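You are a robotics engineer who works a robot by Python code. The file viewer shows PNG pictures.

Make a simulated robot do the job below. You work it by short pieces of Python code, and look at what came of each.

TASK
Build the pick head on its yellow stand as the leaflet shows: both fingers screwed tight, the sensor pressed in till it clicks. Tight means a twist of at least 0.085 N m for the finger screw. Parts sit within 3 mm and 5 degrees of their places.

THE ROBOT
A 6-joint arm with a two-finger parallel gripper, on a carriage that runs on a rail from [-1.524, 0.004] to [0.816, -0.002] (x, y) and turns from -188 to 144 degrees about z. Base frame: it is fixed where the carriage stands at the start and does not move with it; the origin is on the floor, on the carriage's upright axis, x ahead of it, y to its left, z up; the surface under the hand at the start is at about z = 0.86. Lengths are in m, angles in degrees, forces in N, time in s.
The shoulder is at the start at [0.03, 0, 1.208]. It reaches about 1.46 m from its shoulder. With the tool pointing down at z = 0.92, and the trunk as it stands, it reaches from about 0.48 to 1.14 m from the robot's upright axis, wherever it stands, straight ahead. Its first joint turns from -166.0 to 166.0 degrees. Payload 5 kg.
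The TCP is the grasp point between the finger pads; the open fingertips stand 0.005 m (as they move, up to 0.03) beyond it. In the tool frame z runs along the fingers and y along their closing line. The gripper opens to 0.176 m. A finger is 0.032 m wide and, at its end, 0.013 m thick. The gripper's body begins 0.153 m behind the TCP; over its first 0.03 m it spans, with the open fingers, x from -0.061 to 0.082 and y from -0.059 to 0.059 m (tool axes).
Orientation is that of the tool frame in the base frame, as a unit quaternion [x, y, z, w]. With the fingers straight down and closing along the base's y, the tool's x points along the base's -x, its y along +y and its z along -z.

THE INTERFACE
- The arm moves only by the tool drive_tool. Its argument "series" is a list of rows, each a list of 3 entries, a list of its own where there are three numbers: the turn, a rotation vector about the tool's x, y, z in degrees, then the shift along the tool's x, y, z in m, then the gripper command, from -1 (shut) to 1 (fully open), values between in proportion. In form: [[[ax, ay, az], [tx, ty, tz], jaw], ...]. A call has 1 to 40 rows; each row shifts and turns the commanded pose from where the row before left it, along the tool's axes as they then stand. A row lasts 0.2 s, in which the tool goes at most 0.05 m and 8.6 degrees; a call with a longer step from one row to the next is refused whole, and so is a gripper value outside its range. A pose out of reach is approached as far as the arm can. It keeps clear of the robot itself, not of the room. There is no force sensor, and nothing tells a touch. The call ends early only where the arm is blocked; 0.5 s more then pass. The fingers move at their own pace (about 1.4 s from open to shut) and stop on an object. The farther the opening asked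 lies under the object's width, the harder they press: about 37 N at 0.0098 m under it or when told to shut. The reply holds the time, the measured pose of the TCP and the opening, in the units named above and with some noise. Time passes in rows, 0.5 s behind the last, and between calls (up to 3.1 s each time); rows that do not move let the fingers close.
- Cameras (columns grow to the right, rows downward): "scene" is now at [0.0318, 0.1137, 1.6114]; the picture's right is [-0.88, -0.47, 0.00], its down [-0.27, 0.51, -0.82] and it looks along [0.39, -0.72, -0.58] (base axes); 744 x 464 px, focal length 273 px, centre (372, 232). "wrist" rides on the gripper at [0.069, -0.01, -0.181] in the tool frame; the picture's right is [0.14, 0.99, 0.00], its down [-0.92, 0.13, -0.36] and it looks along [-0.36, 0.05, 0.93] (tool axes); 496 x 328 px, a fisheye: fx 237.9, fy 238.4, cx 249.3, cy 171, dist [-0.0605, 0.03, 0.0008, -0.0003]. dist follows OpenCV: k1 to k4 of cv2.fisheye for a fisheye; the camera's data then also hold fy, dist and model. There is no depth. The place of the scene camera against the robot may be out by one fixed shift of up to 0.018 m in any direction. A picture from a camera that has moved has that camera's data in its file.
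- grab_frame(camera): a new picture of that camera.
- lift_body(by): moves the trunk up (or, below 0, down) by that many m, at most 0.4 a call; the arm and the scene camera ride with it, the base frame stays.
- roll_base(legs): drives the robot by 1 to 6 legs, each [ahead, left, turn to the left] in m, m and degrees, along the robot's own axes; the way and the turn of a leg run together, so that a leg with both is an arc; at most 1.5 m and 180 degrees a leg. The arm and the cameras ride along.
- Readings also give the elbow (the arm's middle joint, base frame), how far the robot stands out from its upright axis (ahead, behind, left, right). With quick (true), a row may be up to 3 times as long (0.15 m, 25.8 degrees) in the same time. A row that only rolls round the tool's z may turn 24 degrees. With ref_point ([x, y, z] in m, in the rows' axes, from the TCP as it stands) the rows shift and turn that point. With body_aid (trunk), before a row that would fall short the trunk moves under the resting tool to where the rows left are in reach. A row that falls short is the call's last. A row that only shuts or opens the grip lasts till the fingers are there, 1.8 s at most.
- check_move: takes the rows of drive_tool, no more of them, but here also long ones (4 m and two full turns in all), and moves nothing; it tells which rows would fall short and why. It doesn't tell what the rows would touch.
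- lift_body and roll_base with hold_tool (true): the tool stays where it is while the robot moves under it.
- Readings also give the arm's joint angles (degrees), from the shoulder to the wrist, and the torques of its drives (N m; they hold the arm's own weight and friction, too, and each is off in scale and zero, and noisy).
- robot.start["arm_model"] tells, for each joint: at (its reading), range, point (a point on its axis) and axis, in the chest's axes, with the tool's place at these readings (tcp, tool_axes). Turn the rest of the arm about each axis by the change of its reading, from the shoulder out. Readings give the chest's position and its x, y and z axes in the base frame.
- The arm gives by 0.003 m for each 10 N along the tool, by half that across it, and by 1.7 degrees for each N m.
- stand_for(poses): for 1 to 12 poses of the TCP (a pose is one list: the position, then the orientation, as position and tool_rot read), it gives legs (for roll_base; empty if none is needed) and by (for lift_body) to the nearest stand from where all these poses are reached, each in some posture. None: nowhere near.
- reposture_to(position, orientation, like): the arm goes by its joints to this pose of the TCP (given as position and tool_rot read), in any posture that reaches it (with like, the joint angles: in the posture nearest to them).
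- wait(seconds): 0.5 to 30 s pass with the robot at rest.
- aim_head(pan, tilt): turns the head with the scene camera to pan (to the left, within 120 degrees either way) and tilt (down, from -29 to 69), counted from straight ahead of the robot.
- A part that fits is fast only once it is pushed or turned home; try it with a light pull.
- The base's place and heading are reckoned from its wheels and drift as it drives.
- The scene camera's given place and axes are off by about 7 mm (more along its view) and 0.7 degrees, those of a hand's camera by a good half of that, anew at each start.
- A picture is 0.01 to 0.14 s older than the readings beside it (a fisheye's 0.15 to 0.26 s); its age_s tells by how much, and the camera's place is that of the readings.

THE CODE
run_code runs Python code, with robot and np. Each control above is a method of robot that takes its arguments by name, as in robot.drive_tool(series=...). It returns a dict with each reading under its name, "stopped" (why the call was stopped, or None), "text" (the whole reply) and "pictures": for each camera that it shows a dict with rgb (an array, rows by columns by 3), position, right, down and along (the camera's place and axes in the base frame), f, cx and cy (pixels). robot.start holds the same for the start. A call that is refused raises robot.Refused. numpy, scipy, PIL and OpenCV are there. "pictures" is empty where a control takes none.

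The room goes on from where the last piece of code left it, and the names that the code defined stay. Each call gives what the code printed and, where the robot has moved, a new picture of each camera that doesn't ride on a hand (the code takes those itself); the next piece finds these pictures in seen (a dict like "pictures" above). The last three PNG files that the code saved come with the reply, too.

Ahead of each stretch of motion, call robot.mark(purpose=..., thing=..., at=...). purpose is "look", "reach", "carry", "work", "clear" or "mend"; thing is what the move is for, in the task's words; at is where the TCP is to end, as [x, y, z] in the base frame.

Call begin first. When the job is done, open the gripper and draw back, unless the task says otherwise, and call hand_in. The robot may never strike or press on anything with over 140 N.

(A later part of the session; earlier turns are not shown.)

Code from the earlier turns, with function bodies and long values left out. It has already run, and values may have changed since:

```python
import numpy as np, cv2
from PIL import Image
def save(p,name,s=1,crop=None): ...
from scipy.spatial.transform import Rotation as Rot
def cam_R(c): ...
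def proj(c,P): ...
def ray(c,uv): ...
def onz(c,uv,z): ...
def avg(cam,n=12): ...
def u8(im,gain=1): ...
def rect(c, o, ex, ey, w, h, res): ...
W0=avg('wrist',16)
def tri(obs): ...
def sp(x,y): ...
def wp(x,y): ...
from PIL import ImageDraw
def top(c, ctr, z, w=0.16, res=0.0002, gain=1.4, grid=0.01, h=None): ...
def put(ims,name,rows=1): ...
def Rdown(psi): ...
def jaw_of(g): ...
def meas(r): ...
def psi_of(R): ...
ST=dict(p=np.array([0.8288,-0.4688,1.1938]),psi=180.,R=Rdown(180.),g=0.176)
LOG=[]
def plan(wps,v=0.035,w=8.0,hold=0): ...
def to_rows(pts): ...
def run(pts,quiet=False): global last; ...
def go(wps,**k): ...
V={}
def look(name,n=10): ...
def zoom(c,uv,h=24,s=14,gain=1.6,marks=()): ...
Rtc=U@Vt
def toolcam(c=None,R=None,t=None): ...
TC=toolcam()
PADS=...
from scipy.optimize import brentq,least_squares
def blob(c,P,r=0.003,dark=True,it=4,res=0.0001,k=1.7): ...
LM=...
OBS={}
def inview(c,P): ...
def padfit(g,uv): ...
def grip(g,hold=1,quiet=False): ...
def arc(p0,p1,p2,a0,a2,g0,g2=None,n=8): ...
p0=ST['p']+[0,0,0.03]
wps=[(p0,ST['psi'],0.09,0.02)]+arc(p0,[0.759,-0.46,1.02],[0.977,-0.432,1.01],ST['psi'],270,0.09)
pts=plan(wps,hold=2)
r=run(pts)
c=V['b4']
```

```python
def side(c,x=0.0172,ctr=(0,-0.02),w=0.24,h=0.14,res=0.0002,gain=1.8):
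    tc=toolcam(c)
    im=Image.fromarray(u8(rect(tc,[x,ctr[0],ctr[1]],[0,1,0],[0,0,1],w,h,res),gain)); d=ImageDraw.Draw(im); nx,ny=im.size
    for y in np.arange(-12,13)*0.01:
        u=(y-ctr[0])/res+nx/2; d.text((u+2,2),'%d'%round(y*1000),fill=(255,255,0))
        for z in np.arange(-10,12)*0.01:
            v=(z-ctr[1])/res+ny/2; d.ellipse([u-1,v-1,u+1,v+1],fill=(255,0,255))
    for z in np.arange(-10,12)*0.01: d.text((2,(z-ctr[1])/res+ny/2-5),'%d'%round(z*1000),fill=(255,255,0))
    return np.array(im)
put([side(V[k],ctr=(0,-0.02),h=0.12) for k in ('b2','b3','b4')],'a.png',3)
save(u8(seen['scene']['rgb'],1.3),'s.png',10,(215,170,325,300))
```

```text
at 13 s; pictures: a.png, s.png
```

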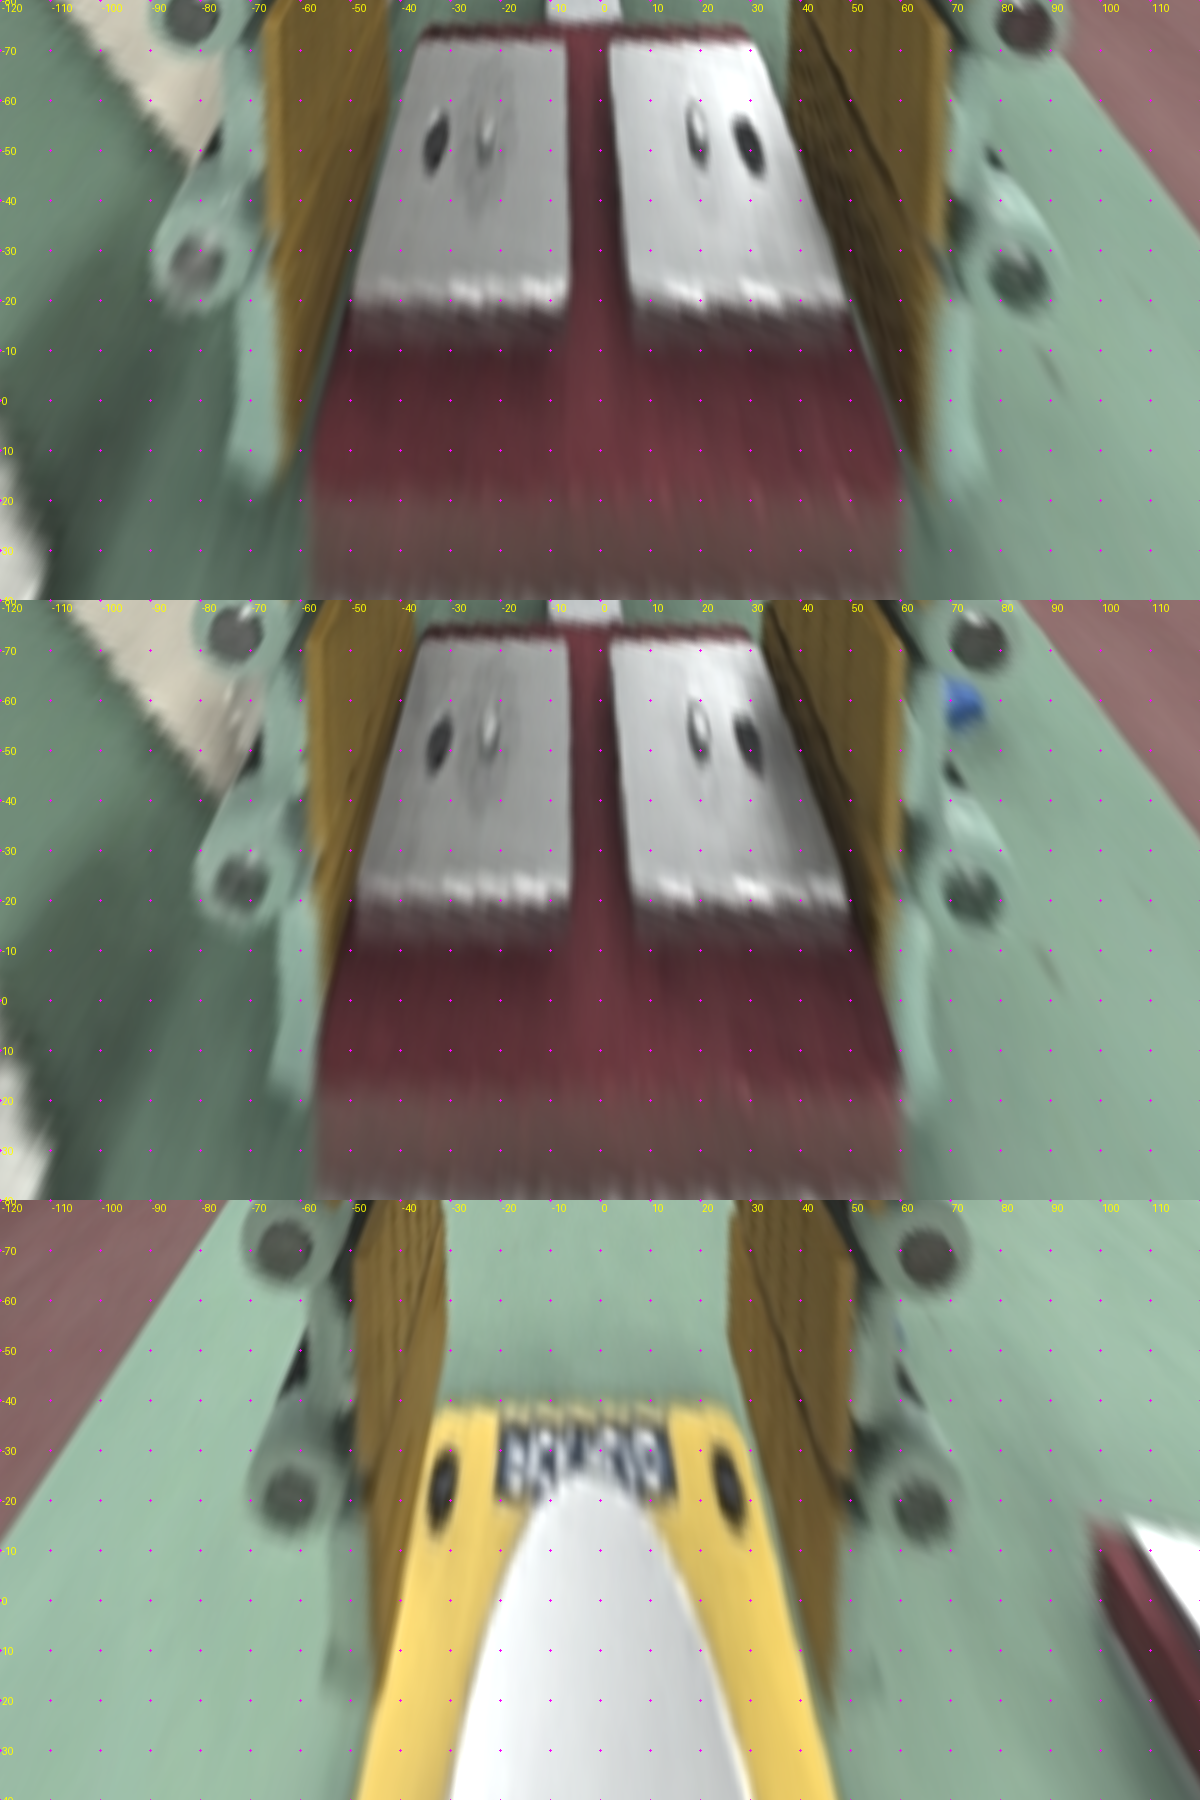

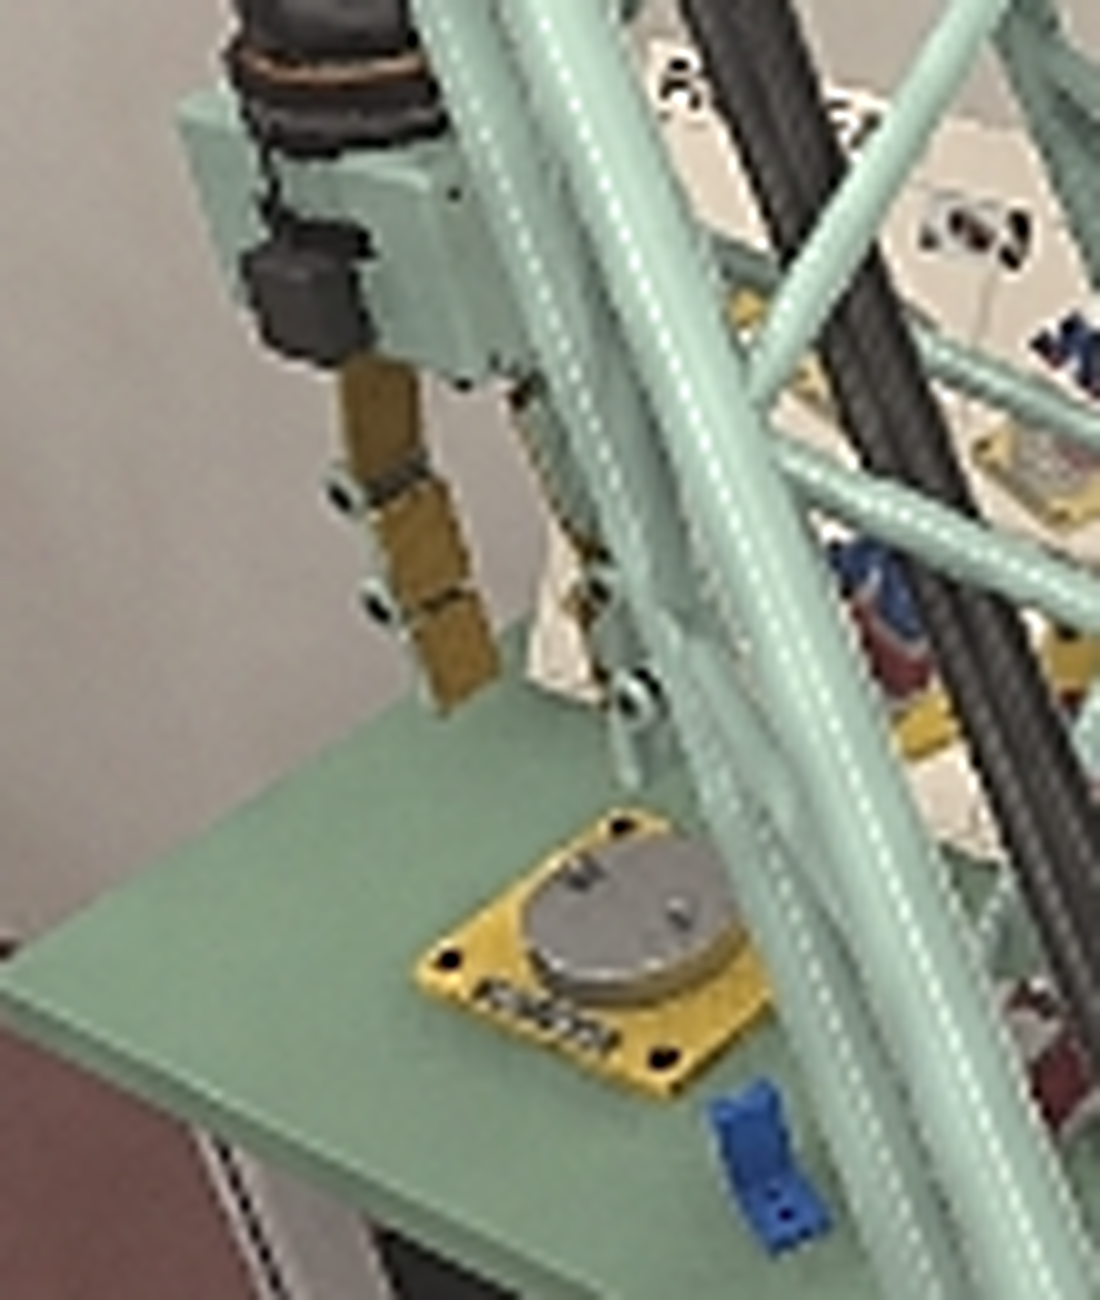

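```python
c=V['b4']
for n,P,rr in (('ch1',[0.775,-0.421,0.904],0.0025),('ch2',[0.782,-0.5015,0.904],0.0025),('cs',[0.811,-0.458,0.892],0.005)):
    LM[n]=(P,rr); uv,Q,rad=blob(c,P,rr,it=6); OBS['b4',n]=uv; print(n,(Q*1000).round(1))
for n in ('s1','s2','s3','s4'): LM[n][0][2]=0.867
for n in ('s1','s2','s3','s4','r1'):
    P,rr=LM[n]; OBS['b4',n]=blob(c,P,rr,it=6)[0]
wps=arc(ST['p'],[0.80,-0.455,1.01],[0.779,-0.461,0.955],270,184.8,0.09,0.13)
robot.mark(purpose='mend',thing='red body that slipped out of the grip',at=[0.779,-0.461,0.886])
r=go(wps,v=0.04,hold=2)
c=look('b5'); save(u8(c['rgb'],1.4),'w.png',3)
for n in ('ch1','ch2','cs','s1','s2','s3','s4','r1'):
    P,rr=LM[n]
    if inview(c,P):
        uv,Q,rad=blob(c,P,rr,it=6); OBS['b5',n]=uv; print(n,uv.round(1),(Q*1000).round(1),round(rad*1000,2))
```

```text
ch1 [ 775.1 -421.   904. ]
ch2 [ 782.2 -501.6  904. ]
cs [ 813.5 -457.8  892. ]
t 16.5 pos [ 0.78   -0.4599  0.9558] err mm [1.  1.1 0.8] rot err [ 0.   -0.11  0.36] gap 0.1302 J [41.1, 39.0, 0.0, 113.5, 0.1, 27.4, -46.2] tq [-2.0, -51.66, 2.49, -9.84, 0.58, -0.65, -0.52] stopped None
ch1 [286.9 159.1] [ 778.8 -418.6  904. ] 2.98
ch2 [208.6 148.6] [ 786. -500.  904.] 2.82
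cs [243.7 181. ] [ 818.3 -456.1  892. ] 6.09
s1 [274.3 246.7] [ 921.9 -387.9  867. ] 5.92
s2 [255.  295.2] [1041.5 -387.4  867. ] 5.88
s3 [199.7 285.9] [1041.7 -485.9  867. ] 6.04
s4 [207.4 234.6] [ 922.5 -486.5  867. ] 5.91
r1 [163.7  58.7] [ 701.6 -570.4  890. ] 5.96
at 17 s; pictures: scene, w.png
```

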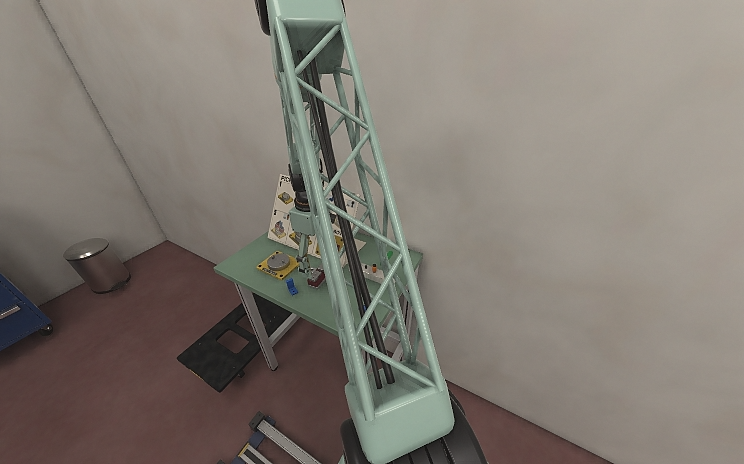

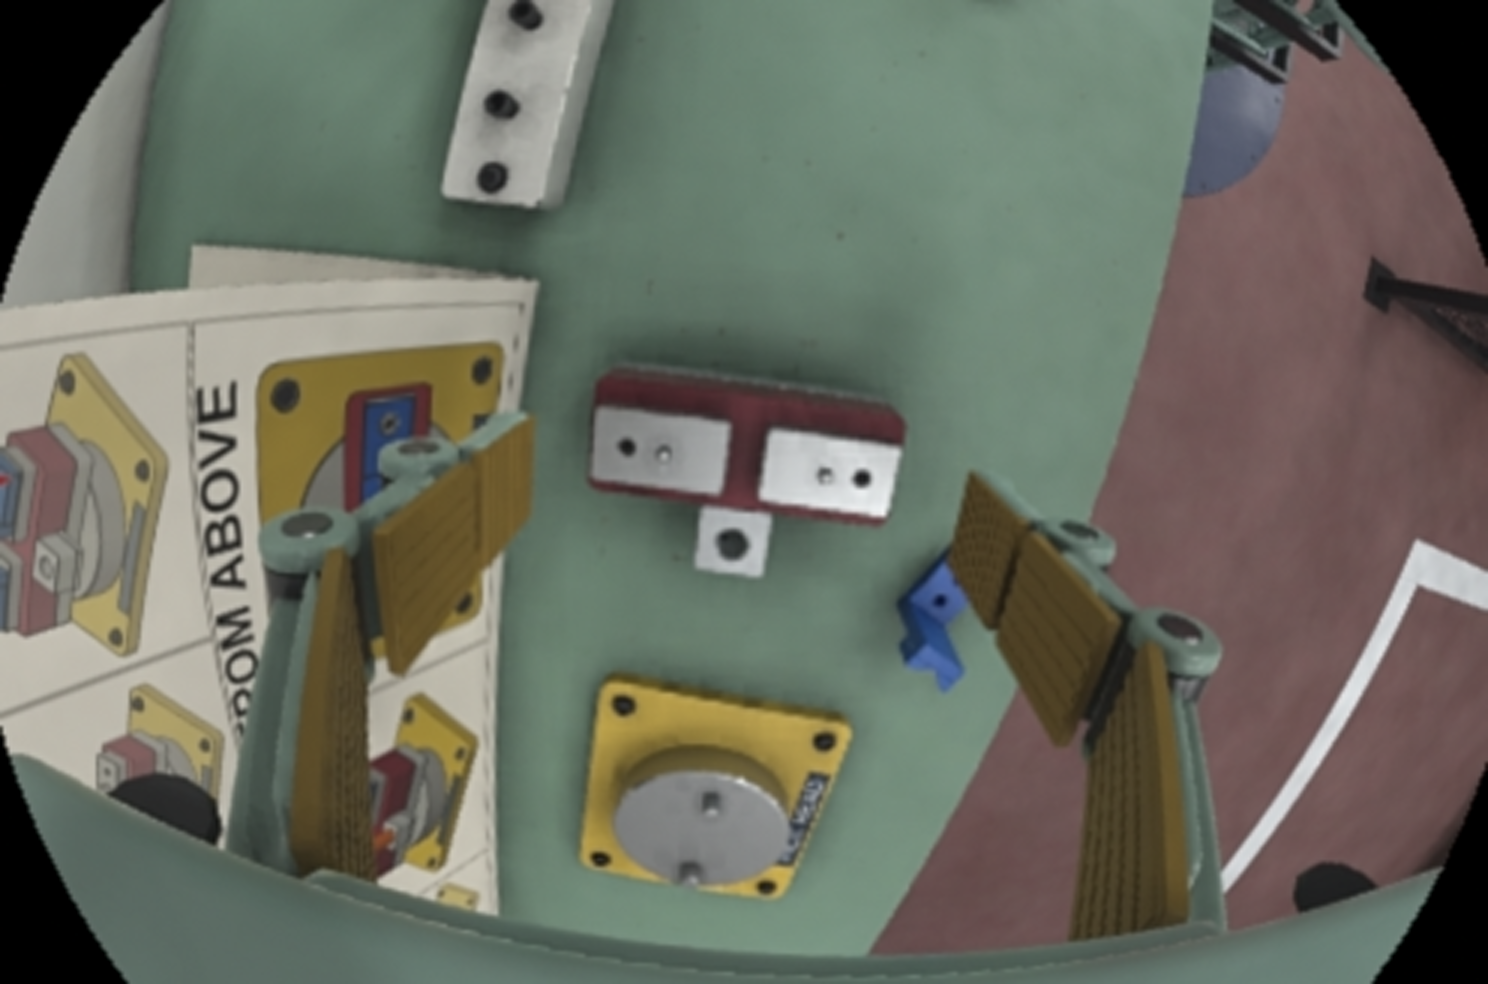

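```python
for vn in ('b2','b3'):
    for n in ('s1','s4','r1'):
        P,rr=LM[n]; uv,Q,rad=blob(V[vn],P,rr,it=8); OBS[vn,n]=uv; print(vn,n,(Q*1000).round(1),round(rad*1000,2))
for vn in ('W0','W1','b1'):
    for n in ('s1','s2','s3','s4'):
        P,rr=LM[n]; uv,Q,rad=blob(V[vn],P,rr,it=8); OBS[vn,n]=uv
Rtc0,ttc0=Rtc.copy(),np.array([0.069,-0.0098,-0.181])
LOOSE={'W0':(0.002,0.15),'W1':(0.002,0.15),'b1':(0.002,0.15),'b2':(0.001,0.1)}
def camfrom(c,R,t):
    d={k:c[k] for k in ('f','fy','cx','cy','dist','model','rgb') if k in c}; d.update(position=t,right=R[:,0],down=R[:,1],along=R[:,2]); return d
def BA(src='cam',sp_=0.0004,sr_=0.06,verbose=True,usepads=True,extra=None):
    keys=[k for k in OBS if k[1] in LM]
    cnt={}
    for v,n in keys: cnt[n]=cnt.get(n,0)+1
    keys=[k for k in keys if cnt[k[1]]>1]
    ln=sorted({k[1] for k in keys}); vn=sorted({k[0] for k in keys})
    T0={}
    for v in vn:
        c=V[v]
        if src=='cam': R=cam_R(c)@Rtc0.T; T0[v]=(R,c['position']-R@ttc0)
        elif src=='tcp': T0[v]=(c['tR'],c['tp'])
    def unpack(x):
        Rh=Rot.from_rotvec(x[:3]*1e-3).as_matrix()@Rtc0; th=ttc0+x[3:6]*1e-3
        L={n:np.array(LM[n][0])+x[6+3*i:9+3*i]*1e-3 for i,n in enumerate(ln)}; o=6+3*len(ln); T={}
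        for i,v in enumerate(vn):
            d=x[o+6*i:o+6*i+6]*1e-3; T[v]=(Rot.from_rotvec(d[:3]).as_matrix()@T0[v][0],T0[v][1]+d[3:],d)
        return Rh,th,L,T
    def res(x):
        Rh,th,L,T=unpack(x); r=[]
        for v in vn:
            c=camfrom(W0,T[v][0]@Rh,T[v][1]+T[v][0]@th); ks=[k for k in keys if k[0]==v]
            r.append(((proj(c,np.array([L[k[1]] for k in ks]))-np.array([OBS[k] for k in ks]))/0.15).ravel())
        for v in vn:
            a,b=LOOSE.get(v,(sp_,sr_)); r.append(T[v][2][:3]/np.radians(b)); r.append(T[v][2][3:]/a)
        r.append(x[:3]/7.); r.append(x[3:6]/3.)
        if usepads:
            c=camfrom(W0,Rh,th)
            for j,(g,uv) in enumerate(PADS):
                z=x[-1-j]*1e-3; P=np.array([[.016,-g/2,z],[-.016,-g/2,z],[.016,g/2,z],[-.016,g/2,z]])
                r.append(((proj(c,P)-np.array(uv))/0.7).ravel())
        if extra: r.append(extra(L))
        return np.concatenate(r)
    x=np.zeros(6+3*len(ln)+6*len(vn)+len(PADS))
    s=least_squares(res,x,loss='soft_l1',f_scale=2.)
    Rh,th,L,T=unpack(s.x)
    if verbose:
        cov=np.linalg.pinv(s.jac.T@s.jac); sd=np.sqrt(np.diag(cov))
        print(src,'cost',round(s.cost,1),'n',len(s.fun)-len(x),'rot',np.degrees(s.x[:3]*1e-3).round(2),'t',(th*1000).round(2),'sd',sd[:6].round(2),'padz',s.x[-len(PADS):][::-1].round(1))
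        for v in vn: print('  ',v,np.degrees(T[v][2][:3]).round(2),(T[v][2][3:]*1000).round(2))
        for i,n in enumerate(ln): print('  ',n,(L[n]*1000).round(1),sd[6+3*i:9+3*i].round(2))
    return Rh,th,L,T
a=BA('cam'); b=BA('tcp')
```

```text
b2 s1 [ 922.7 -387.9  867. ] 6.16
b2 s4 [ 923.3 -487.   867. ] 6.2
b2 r1 [ 700.6 -570.7  890. ] 6.04
b3 s1 [ 922.2 -388.1  867. ] 6.16
b3 s4 [ 922.6 -486.9  867. ] 6.14
b3 r1 [ 701.1 -570.2  890. ] 6.0
cam cost 12.8 n 79 rot [-0.01 -0.05  0.52] t [  68.71   -8.12 -181.03] sd [1.73 2.8  2.32 0.62 0.52 3.  ] padz [-0.7 16. ]
   W0 [ 0.04 -0.07  0.07] [ 1.27  1.66 -0.53]
   W1 [0.03 0.06 0.06] [-0.6   0.91 -0.24]
   b1 [ 0.01 -0.06 -0.01] [1.62 0.44 0.69]
   b2 [-0.01  0.05 -0.  ] [ 0.51 -0.09 -0.18]
   b3 [-0.01 -0.01  0.  ] [ 0.04 -0.17  0.44]
   b4 [ 0.02 -0.01 -0.03] [0.16 0.37 0.2 ]
   b5 [-0.    0.03 -0.01] [-0.4  -0.29 -0.73]
   bh1 [ 769.7 -426.5  909. ] [0.47 0.39 3.18]
   bh2 [ 747.4 -502.8  908.8] [0.46 0.46 3.16]
   bs [ 792.2 -474.4  896.9] [0.5  0.37 3.16]
   ch1 [ 777.6 -419.2  908.9] [0.36 0.36 3.1 ]
   ch2 [ 783.9 -498.6  908.8] [0.4  0.38 3.08]
   cs [ 815.5 -456.   897.8] [0.36 0.34 3.09]
   r1 [ 700.8 -567.1  893.5] [0.51 0.58 3.08]
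   s1 [ 916.8 -390.8  873.8] [0.4  0.4  3.15]
   s2 [1032.2 -391.5  874.5] [0.61 0.6  3.28]
   s3 [1031.6 -486.9  874.5] [0.64 0.6  3.29]
   s4 [ 916.2 -486.5  874.1] [0.45 0.41 3.13]
tcp cost 11.8 n 79 rot [-0.12  0.23  0.32] t [  67.97   -8.62 -181.07] sd [1.72 2.8  2.24 0.62 0.51 3.  ] padz [-0.3 16.5]
   W0 [-0.   -0.08 -0.03] [1.07 0.03 0.16]
   W1 [ 0.02  0.02 -0.12] [-0.02  0.71  0.13]
   b1 [-0.05 -0.03 -0.1 ] [ 0.55  0.08 -0.19]
   b2 [0.01 0.04 0.09] [ 0.5   0.29 -0.47]
   b3 [-0.01 -0.    0.05] [0.08 0.29 0.34]
   b4 [0.   0.01 0.  ] [0.01 0.01 0.28]
   b5 [-0.    0.02 -0.05] [-0.24 -0.4  -0.66]
   bh1 [ 769.6 -428.4  908.1] [0.46 0.39 3.19]
   bh2 [ 747.3 -505.1  907.7] [0.45 0.46 3.16]
   bs [ 792.2 -476.4  895.7] [0.49 0.38 3.17]
   ch1 [ 777.5 -420.8  907.5] [0.35 0.36 3.1 ]
   ch2 [ 783.9 -500.7  907.6] [0.39 0.39 3.08]
   cs [ 815.7 -457.9  896.4] [0.35 0.34 3.1 ]
   r1 [ 700.4 -569.7  892.5] [0.51 0.58 3.08]
   s1 [ 917.3 -392.3  872. ] [0.39 0.39 3.15]
   s2 [1033.3 -392.7  872. ] [0.61 0.57 3.29]
   s3 [1032.9 -488.7  871.9] [0.63 0.58 3.3 ]
   s4 [ 916.8 -488.5  872.1] [0.44 0.4  3.14]
at 17 s; pictures: none, as the robot has not moved
```

```python
def calib(**k):
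    global Rh,th,L,T,TC
    Rh,th,L,T=BA('tcp',**k); TC=toolcam(R=Rh,t=th)
def cv(v):
    c=V[v]
    R,t=(T[v][0],T[v][1]) if v in T else (c['tR'],c['tp'])
    return camfrom(c,R@Rh,t+R@th)
calib(verbose=False)
def enh(c,ctr,z,w,res=0.0003):
    im=top(c,ctr,z,w,res,gain=1,grid=None).astype(np.float32); g=im.mean(2); g=g-cv2.GaussianBlur(g,(0,0),15)
    cc=dict(c); 
    out=u8(128+g*12)
    return np.dstack([out]*3)
put([enh(cv(v),[0.66,-0.45],0.864,0.16) for v in ('b1','b3','b5','b4')],'a.png',2)
```

```text
at 17 s; pictures: a.png
```

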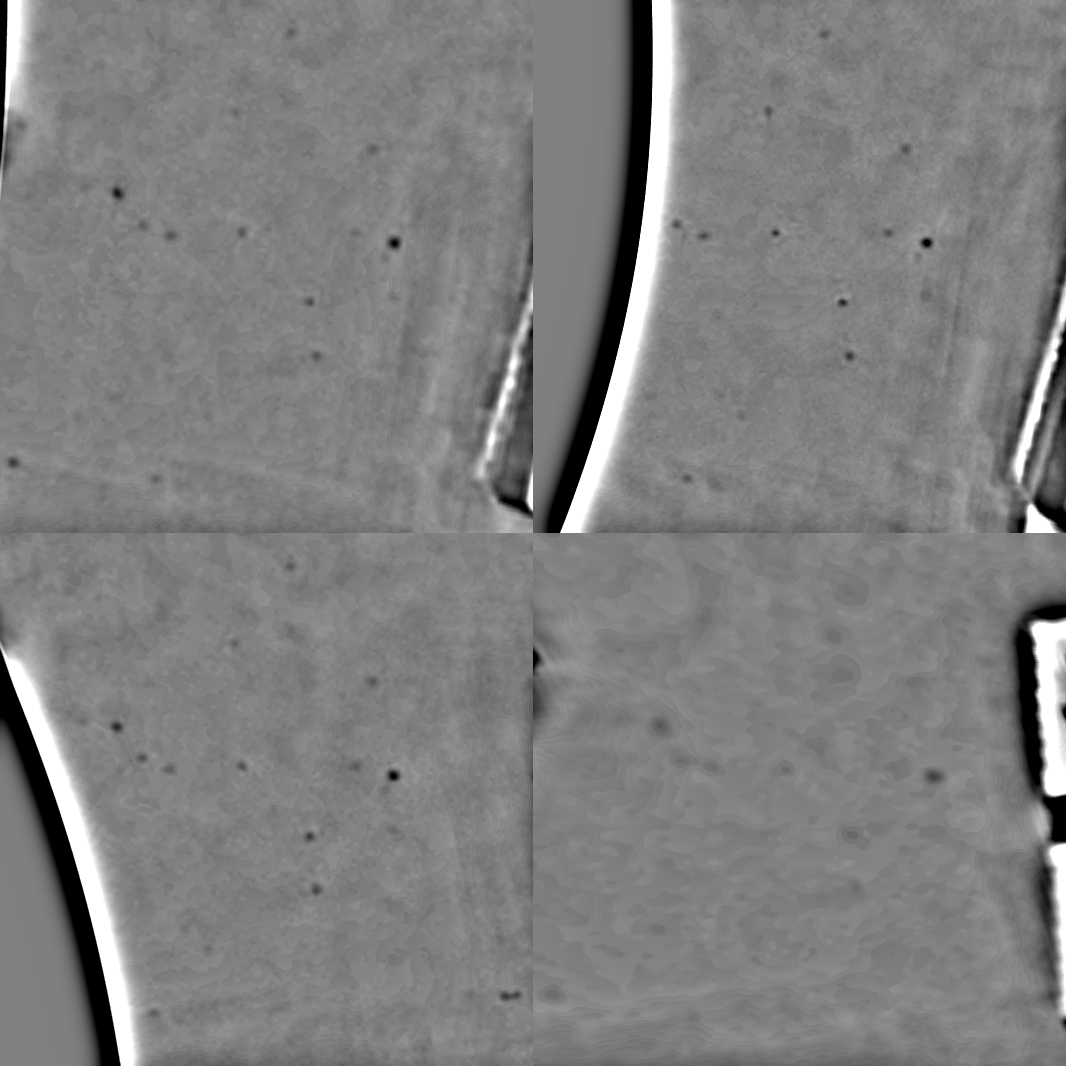

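```python
for n,(u,v_) in dict(t1=(394,243),t2=(117,193),t3=(310,302),t4=(316,356),t5=(242,232)).items():
    P=[0.66+(u-266.5)*0.0003,-0.45-(v_-266.5)*0.0003,0.862]; LM[n]=(P,0.0015)
    for v in ('b1','b2','b3','b5','b4'):
        if v=='b4' and n not in('t1','t2'): continue
        c=cv(v)
        if inview(c,P):
            uv,Q,rad=blob(c,P,0.0015 if v!='b4' else 0.002,it=5); OBS[v,n]=uv; print(n,v,(Q*1000).round(1),round(rad*1000,2))
calib()
```

```text
t1 b1 [ 698.3 -442.8  862. ] 1.56
t1 b2 [ 698.1 -442.7  862. ] 1.41
t1 b3 [ 698.1 -442.7  862. ] 1.42
t1 b5 [ 697.9 -442.5  862. ] 1.5
t1 b4 [ 698.4 -442.6  862. ] 2.19
t2 b1 [ 614.7 -427.7  862. ] 1.54
t2 b5 [ 614.2 -427.8  862. ] 1.5
t2 b4 [ 615.9 -427.4  862. ] 2.33
t3 b1 [ 672.7 -460.5  862. ] 1.35
t3 b2 [ 672.6 -460.8  862. ] 1.19
t3 b3 [ 672.7 -460.8  862. ] 1.2
t3 b5 [ 672.5 -460.9  862. ] 1.35
t4 b1 [ 674.8 -476.9  862. ] 1.5
t4 b2 [ 674.7 -477.   862. ] 1.42
t4 b3 [ 674.8 -477.   862. ] 1.34
t4 b5 [ 674.6 -476.9  862. ] 1.52
t5 b1 [ 652.3 -439.5  862. ] 1.45
t5 b2 [ 652.3 -439.7  862. ] 1.07
t5 b3 [ 652.3 -439.6  862. ] 1.11
t5 b5 [ 652.1 -439.6  862. ] 1.4
tcp cost 16.0 n 104 rot [-0.11  0.22  0.32] t [  68.     -8.58 -181.06] sd [1.62 2.49 2.23 0.56 0.49 3.  ] padz [-0.3 16.6]
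   W0 [ 0.   -0.08 -0.03] [0.94 0.05 0.37]
   W1 [ 0.02  0.02 -0.11] [-0.04  0.78  0.22]
   b1 [-0.05 -0.   -0.1 ] [0.48 0.08 0.08]
   b2 [0.02 0.04 0.06] [ 0.48  0.31 -0.44]
   b3 [-0.01 -0.    0.04] [0.02 0.32 0.4 ]
   b4 [0.   0.01 0.03] [-0.   -0.    0.28]
   b5 [-0.    0.   -0.05] [-0.16 -0.43 -0.82]
   bh1 [ 769.6 -428.4  908.2] [0.45 0.38 3.17]
   bh2 [ 747.3 -505.1  907.6] [0.44 0.45 3.16]
   bs [ 792.2 -476.4  895.7] [0.49 0.36 3.16]
   ch1 [ 777.6 -420.9  907.6] [0.34 0.36 3.09]
   ch2 [ 784.  -500.8  907.6] [0.39 0.38 3.07]
   cs [ 815.7 -457.9  896.4] [0.35 0.34 3.09]
   r1 [ 700.4 -569.8  892.3] [0.5  0.57 3.07]
   s1 [ 917.3 -392.3  872. ] [0.39 0.38 3.14]
   s2 [1033.3 -392.7  872.1] [0.6  0.56 3.26]
   s3 [1032.9 -488.7  871.9] [0.62 0.57 3.26]
   s4 [ 916.8 -488.5  872.1] [0.43 0.39 3.12]
   t1 [ 698.1 -442.6  861.7] [0.4  0.44 3.17]
   t2 [ 613.9 -427.5  860.2] [0.75 0.61 3.32]
   t3 [ 672.3 -460.8  859.1] [0.52 0.48 3.98]
   t4 [ 674.6 -477.   861.2] [0.5  0.51 3.72]
   t5 [ 651.8 -439.4  859.4] [0.74 0.57 4.24]
at 17 s; pictures: none, as the robot has not moved
```

```python
robot.mark(purpose='mend',thing='red body, gripped anew by its ends',at=[0.7803,-0.4612,0.888])
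r=go([([0.7803,-0.4612,0.888],184.4,0.13)],v=0.025)
r=grip(0.0,hold=3)
def inhand(c,items):
    out={}
    for n,(P,rr) in items.items():
        uv,Q,rad=blob(toolcam(c,Rh,th),P,rr,it=6); out[n]=Q; print('  ',n,uv.round(2),(Q*1000).round(2),round(rad*1000,2))
    return out
BH={'h1':([0,0.04,-0.0196],0.0025),'h2':([0,-0.04,-0.0196],0.0025),'hs':([-0.035,0,-0.008],0.005)}
inhand(look('b6'),BH)
r=go([(ST['p']+[0,0,0.012],ST['psi'],0.0)],v=0.01,hold=2)
inhand(look('b7'),BH)
save(u8(V['b7']['rgb'],1.4),'w.png',3)
```

```text
t 18.0 pos [ 0.7809 -0.4598  0.8877] err mm [ 0.6  1.4 -0.3] rot err [0.  0.  0.3] gap 0.1302 J [41.0, 44.4, 0.0, 113.9, 0.1, 21.8, -45.6] tq [-1.26, -53.71, 2.71, -7.16, 0.37, -0.92, -0.43] stopped None
t 19.4 pos [ 0.781  -0.4599  0.8876] err mm [ 0.7  1.3 -0.4] rot err [ 0.   -0.11  0.19] gap 0.1101 J [41.0, 44.3, 0.0, 113.9, 0.1, 21.6, -45.6] tq [-2.28, -54.96, 1.38, -7.22, -1.09, -1.14, 0.04] stopped None
   h1 [301.38 185.11] [  0.27  40.49 -19.6 ] 3.06
   h2 [195.69 171.91] [  0.57 -39.65 -19.6 ] 2.81
   hs [243.73 211.41] [-34.71   0.44  -8.  ] 6.0
t 20.6 pos [ 0.7818 -0.4599  0.9007] err mm [1.5 1.3 0.7] rot err [ 0.   -0.11  0.3 ] gap 0.1101 J [41.0, 43.3, 0.0, 114.0, 0.1, 22.6, -45.6] tq [-1.83, -56.06, 2.31, -11.33, 0.52, -1.05, -1.03] stopped None
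   h1 [301.43 185.11] [  0.27  40.53 -19.6 ] 3.09
   h2 [195.55 172.03] [  0.46 -39.76 -19.6 ] 2.84
   hs [243.72 211.43] [-34.73   0.44  -8.  ] 6.01
at 21 s; pictures: scene, w.png
```

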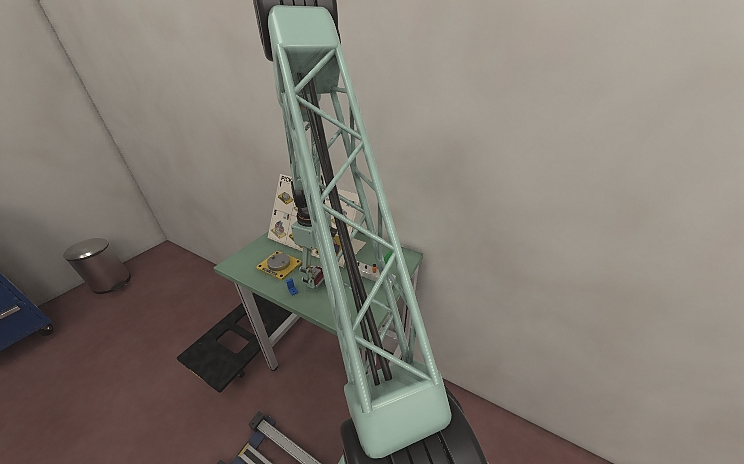

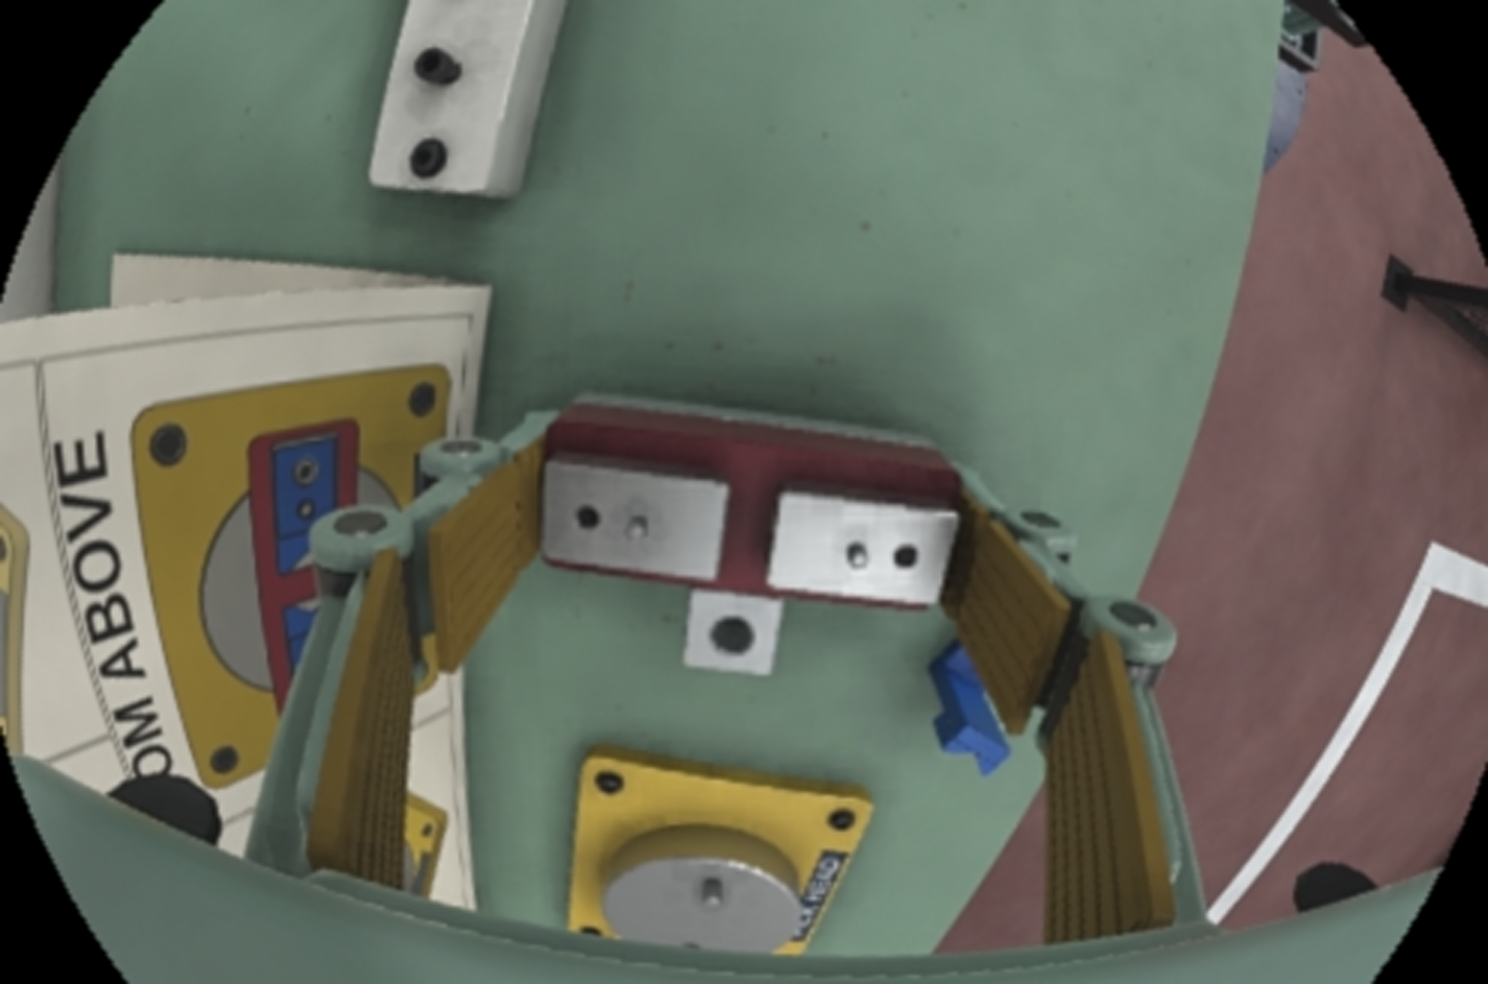

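```python
for n in ('s1','s4','r1','t1','t3','t4'):
    c=cv('b7'); P=L[n]
    if inview(c,P): OBS['b7',n]=blob(c,P,LM[n][1],it=6)[0]
calib(verbose=False)
def circ(im,ctr,w,cs,res):
    im=Image.fromarray(im); d=ImageDraw.Draw(im); nx,ny=im.size
    for (x,y,r) in cs:
        u=(x-ctr[0])/res+nx/2; v=-(y-ctr[1])/res+ny/2; r=r/res
        for a in np.radians(np.arange(0,360,6 if r>100 else 20)): d.point([u+r*np.cos(a),v+r*np.sin(a)],fill=(255,0,0)); d.point([u+r*np.cos(a)+1,v+r*np.sin(a)],fill=(255,0,0))
    return np.array(im)
ctr=[0.975,-0.4405]
put([circ(top(cv(v),ctr,0.888,0.105,0.00015),ctr,0.105,[(0.975,-0.4405,0.044),(0.947,-0.4405,0.004),(1.003,-0.4405,0.0055)],0.00015) for v in ('b4','b5','b1','b7')],'a.png',2)
```

```text
at 21 s; pictures: a.png
```

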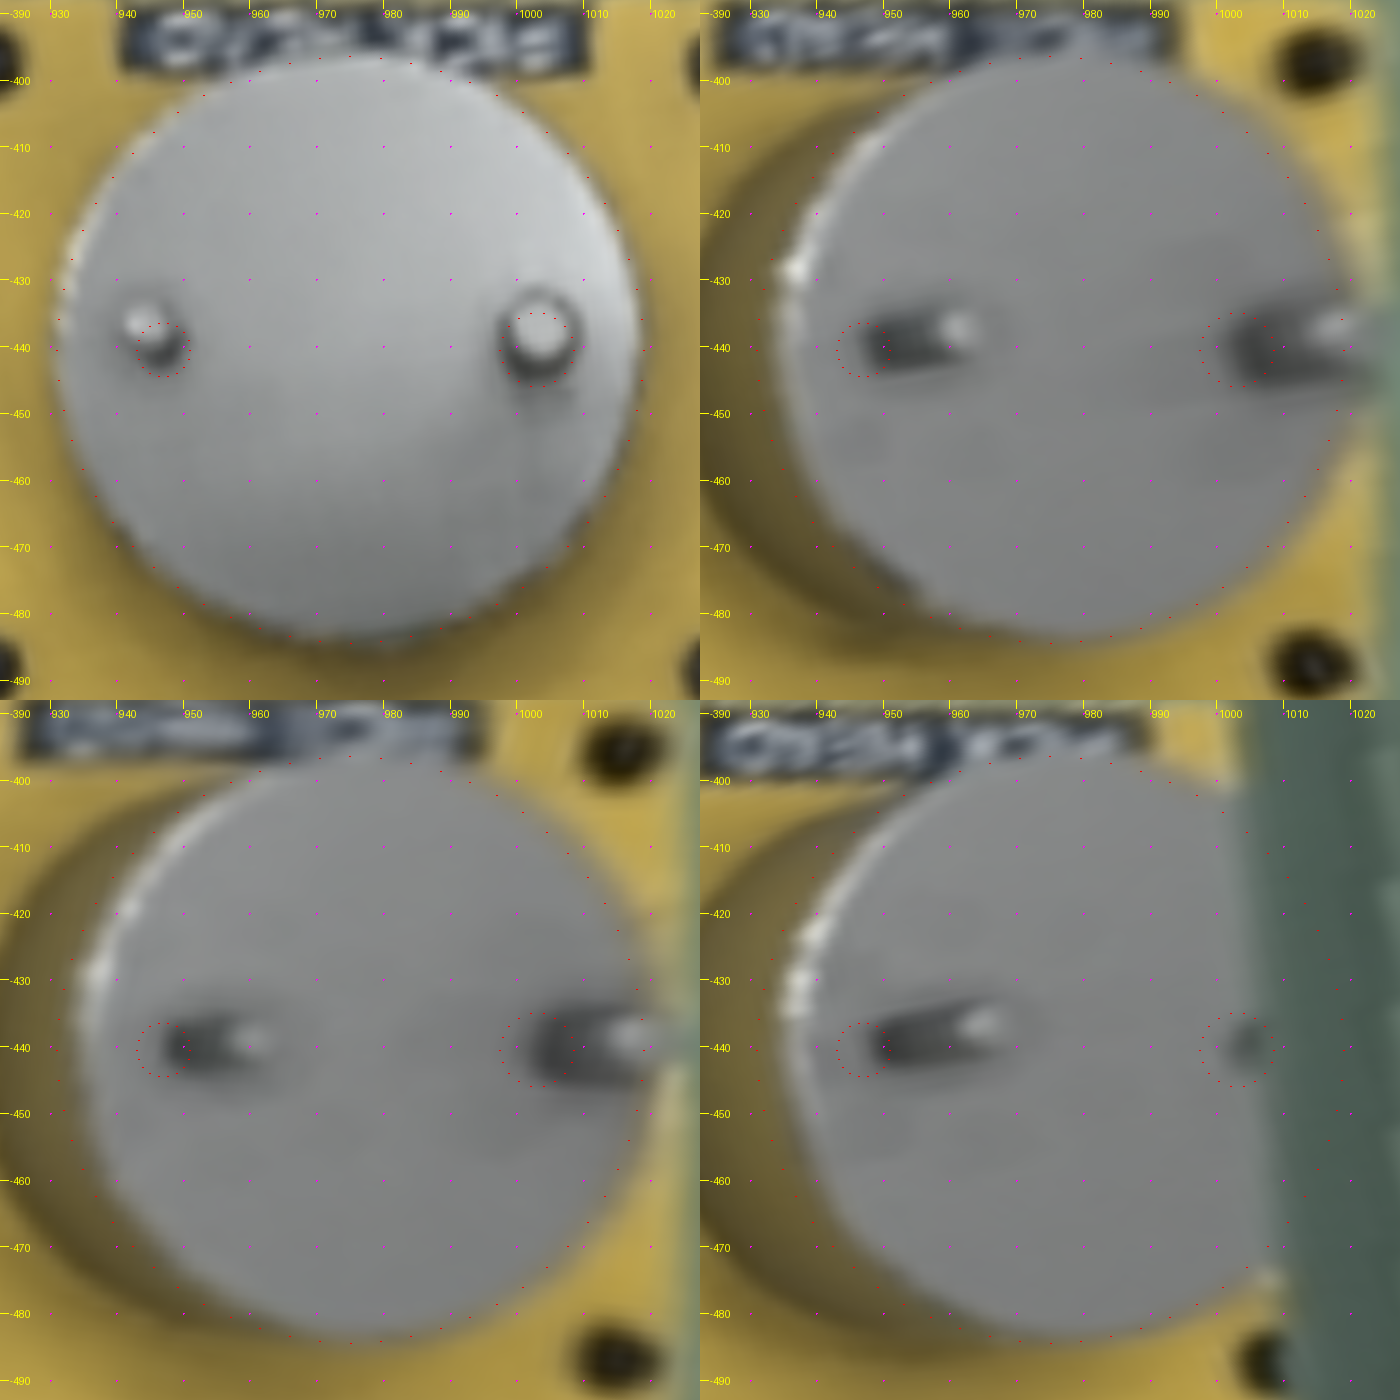

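```python
def cubic(p0,p1,p2,p3,a0,a3,g0,g3=None,n=12,aw=(0,1),gw=(0,1)):
    g3=g0 if g3 is None else g3
    p0,p1,p2,p3=map(lambda a:np.array(a,float),(p0,p1,p2,p3))
    ts=np.linspace(0,1,n+1); P=np.array([(1-t)**3*p0+3*t*(1-t)**2*p1+3*t*t*(1-t)*p2+t**3*p3 for t in ts])
    s=np.r_[0,np.cumsum(np.linalg.norm(np.diff(P,axis=0),axis=1))]; s/=s[-1]
    fa=np.clip((s-aw[0])/(aw[1]-aw[0]),0,1); fg=np.clip((s-gw[0])/(gw[1]-gw[0]),0,1)
    return [(P[i],a0+(a3-a0)*fa[i],g0+(g3-g0)*fg[i]) for i in range(1,n+1)]
tgt=np.array([0.9748,-0.4410,0.936])
wps=cubic(ST['p'],[0.785,-0.461,0.965],[0.955,-0.441,0.962],tgt,ST['psi'],269.6,0.0)
robot.mark(purpose='carry',thing='red body onto the flange pins of the yellow stand',at=[0.975,-0.4405,0.9176])
r=go(wps,v=0.025,w=7,hold=2)
c=look('b8'); save(u8(c['rgb'],1.4),'w.png',3)
q=inhand(c,BH)
def locate(v,names,show=True):
    """refine the tool pose of view v from known marks"""
    c=cv(v)
    for n in names:
        if inview(c,L[n]):
            uv,Q,rad=blob(c,L[n],LM[n][1],it=6); OBS[v,n]=uv
            if show: print('  ',n,uv.round(1),((Q-L[n])*1000).round(2),round(rad*1000,2))
locate('b8',['s3','s4','r1'])
```

```text
t 24.2 pos [ 0.9758 -0.4416  0.9357] err mm [ 1.  -0.6 -0.3] rot err [ 0.16  0.16 -0.17] gap 0.1101 J [31.4, 48.6, 0.0, 92.1, 0.1, 39.5, -120.7] tq [-2.65, -64.25, 2.14, -15.62, 0.3, -0.91, -0.58] stopped None
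   h1 [301.36 184.93] [  0.33  40.41 -19.6 ] 2.95
   h2 [195.31 172.17] [  0.32 -39.98 -19.6 ] 2.94
   hs [243.47 211.7 ] [-35.1    0.21  -8.  ] 6.13
   s3 [201.   99.4] [-1.68 -0.33  0.  ] 5.77
   s4 [310.9 113.3] [-1.42 -0.28  0.  ] 5.87
   r1 [465.6  93.1] [-3.44 -0.91  0.  ] 6.21
at 24 s; pictures: scene, w.png
```

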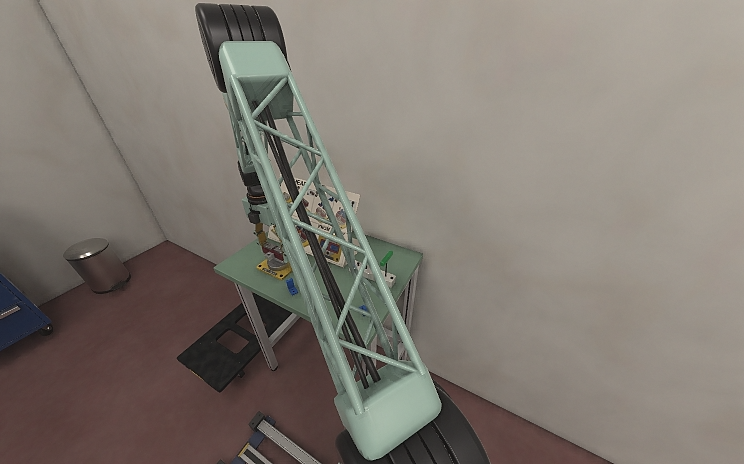

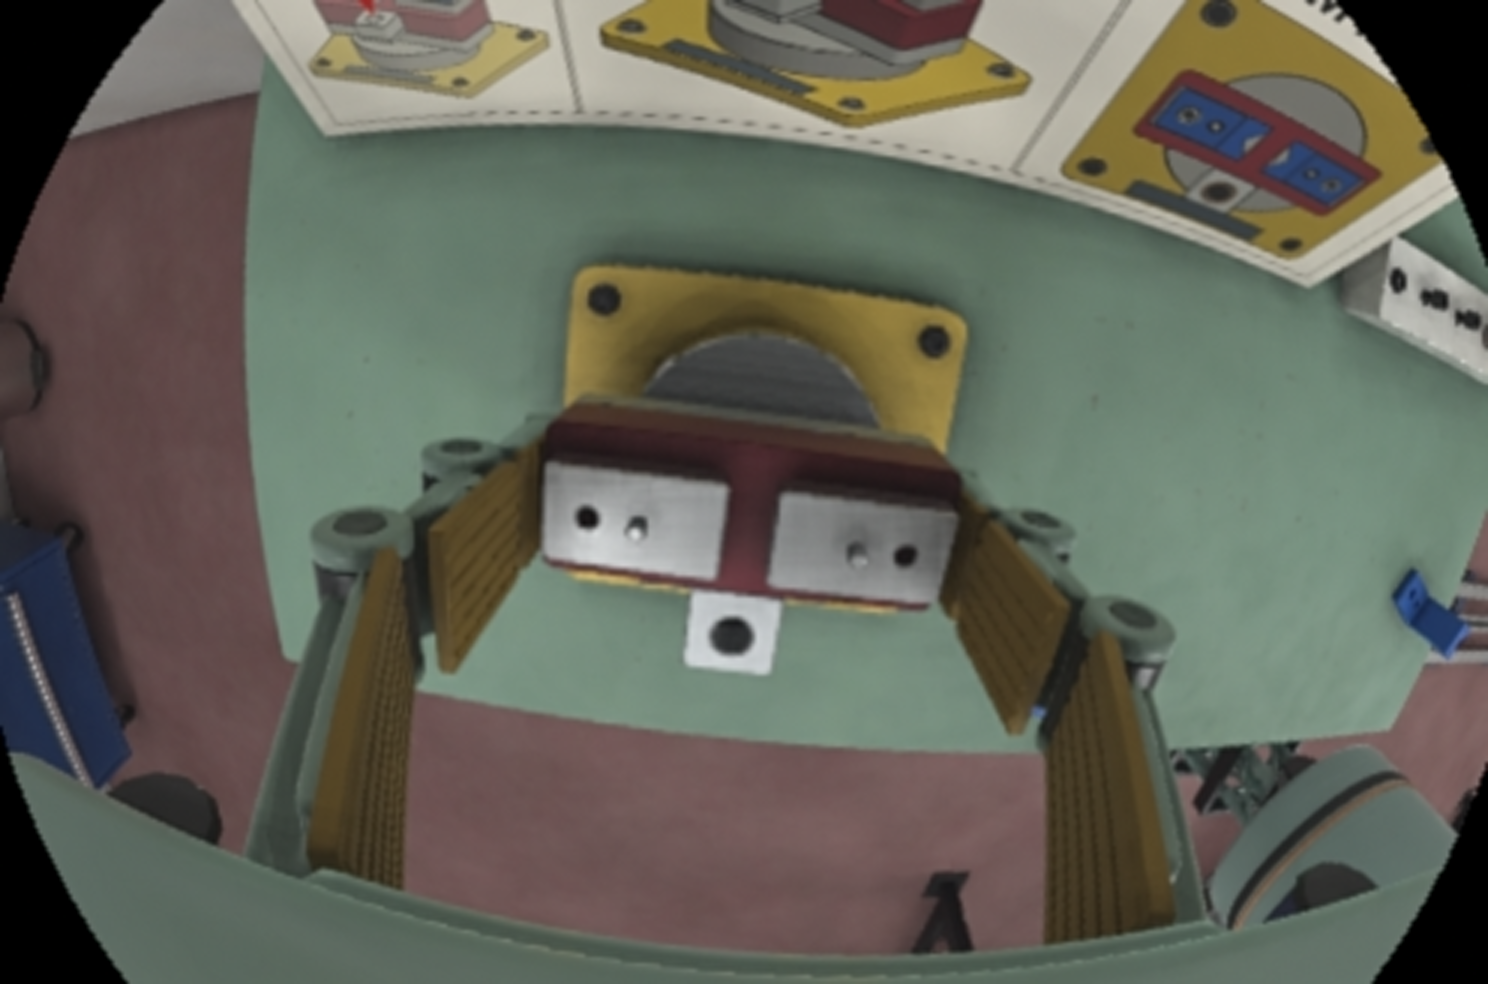

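```python
calib()
def w_of(v,q): return T[v][1]+T[v][0]@q
print('body centre',w_of('b8',np.array([0.00033,0.00022,0.026]))*1000,'holes',w_of('b8',q['h1'])*1000,w_of('b8',q['h2'])*1000, psi_of(T['b8'][0]))
print('stand',np.mean([L[n] for n in ('s1','s2','s3','s4')],0)*1000)
ctr=[0.975,-0.4405]
put([circ(top(cv('b8'),ctr,0.8915,0.14,0.00015),ctr,0.14,[(0.975,-0.4405,0.0435),(0.947,-0.4405,0.004),(1.003,-0.4405,0.0055)],0.00015),circ(top(cv('b4'),ctr,0.8915,0.14,0.00015),ctr,0.14,[(0.975,-0.4405,0.0435),(0.947,-0.4405,0.004),(1.003,-0.4405,0.0055)],0.00015)],'a.png')
```

```text
tcp cost 28.2 n 122 rot [-0.05  0.23  0.41] t [  67.93   -8.32 -181.01] sd [1.42 2.29 2.08 0.53 0.45 3.  ] padz [-0.3 16.6]
   W0 [ 0.02 -0.07 -0.02] [1.5  0.74 0.1 ]
   W1 [ 0.03  0.03 -0.11] [-0.1   1.15 -0.09]
   b1 [-0.04 -0.01 -0.09] [0.53 0.38 0.42]
   b2 [0.03 0.04 0.08] [0.5  0.54 0.19]
   b3 [-0.   -0.01  0.05] [0.04 0.54 0.99]
   b4 [-0.01  0.07  0.02] [-0.73 -0.01  0.44]
   b5 [ 0.01  0.01 -0.05] [-0.21 -0.13 -0.42]
   b7 [-0.02  0.01 -0.02] [ 0.02 -1.05 -0.59]
   b8 [ 0.02 -0.07 -0.01] [ 0.71  0.16 -0.21]
   bh1 [ 769.5 -428.2  909.2] [0.44 0.36 3.16]
   bh2 [ 747.2 -504.7  908.7] [0.42 0.44 3.14]
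   bs [ 792.  -476.2  896.7] [0.47 0.34 3.14]
   ch1 [ 777.4 -420.8  908.5] [0.32 0.35 3.08]
   ch2 [ 783.7 -500.4  908.6] [0.37 0.36 3.06]
   cs [ 815.4 -457.8  897.4] [0.34 0.31 3.07]
   r1 [ 700.3 -569.1  893.6] [0.47 0.55 3.06]
   s1 [ 916.8 -392.5  873. ] [0.39 0.33 3.11]
   s2 [1032.5 -393.1  873. ] [0.6  0.49 3.2 ]
   s3 [1031.7 -488.9  873.2] [0.62 0.47 3.21]
   s4 [ 916.2 -488.5  873.1] [0.42 0.32 3.09]
   t1 [ 698.1 -442.4  862.8] [0.37 0.43 3.13]
   t2 [ 614.2 -427.2  861.4] [0.7  0.6  3.26]
   t3 [ 672.6 -460.5  862. ] [0.45 0.48 3.41]
   t4 [ 674.7 -476.6  863. ] [0.45 0.49 3.36]
   t5 [ 652.1 -439.1  861. ] [0.7  0.56 4.16]
body centre [ 976.24199003 -441.68665387  909.48539614] holes [ 936.12865549 -441.42236037  955.15236786] [1016.51586397 -442.2250598   955.01787307] -90.57891036126433
stand [ 974.32065584 -440.73419001  873.08752507]
at 24 s; pictures: a.png
```

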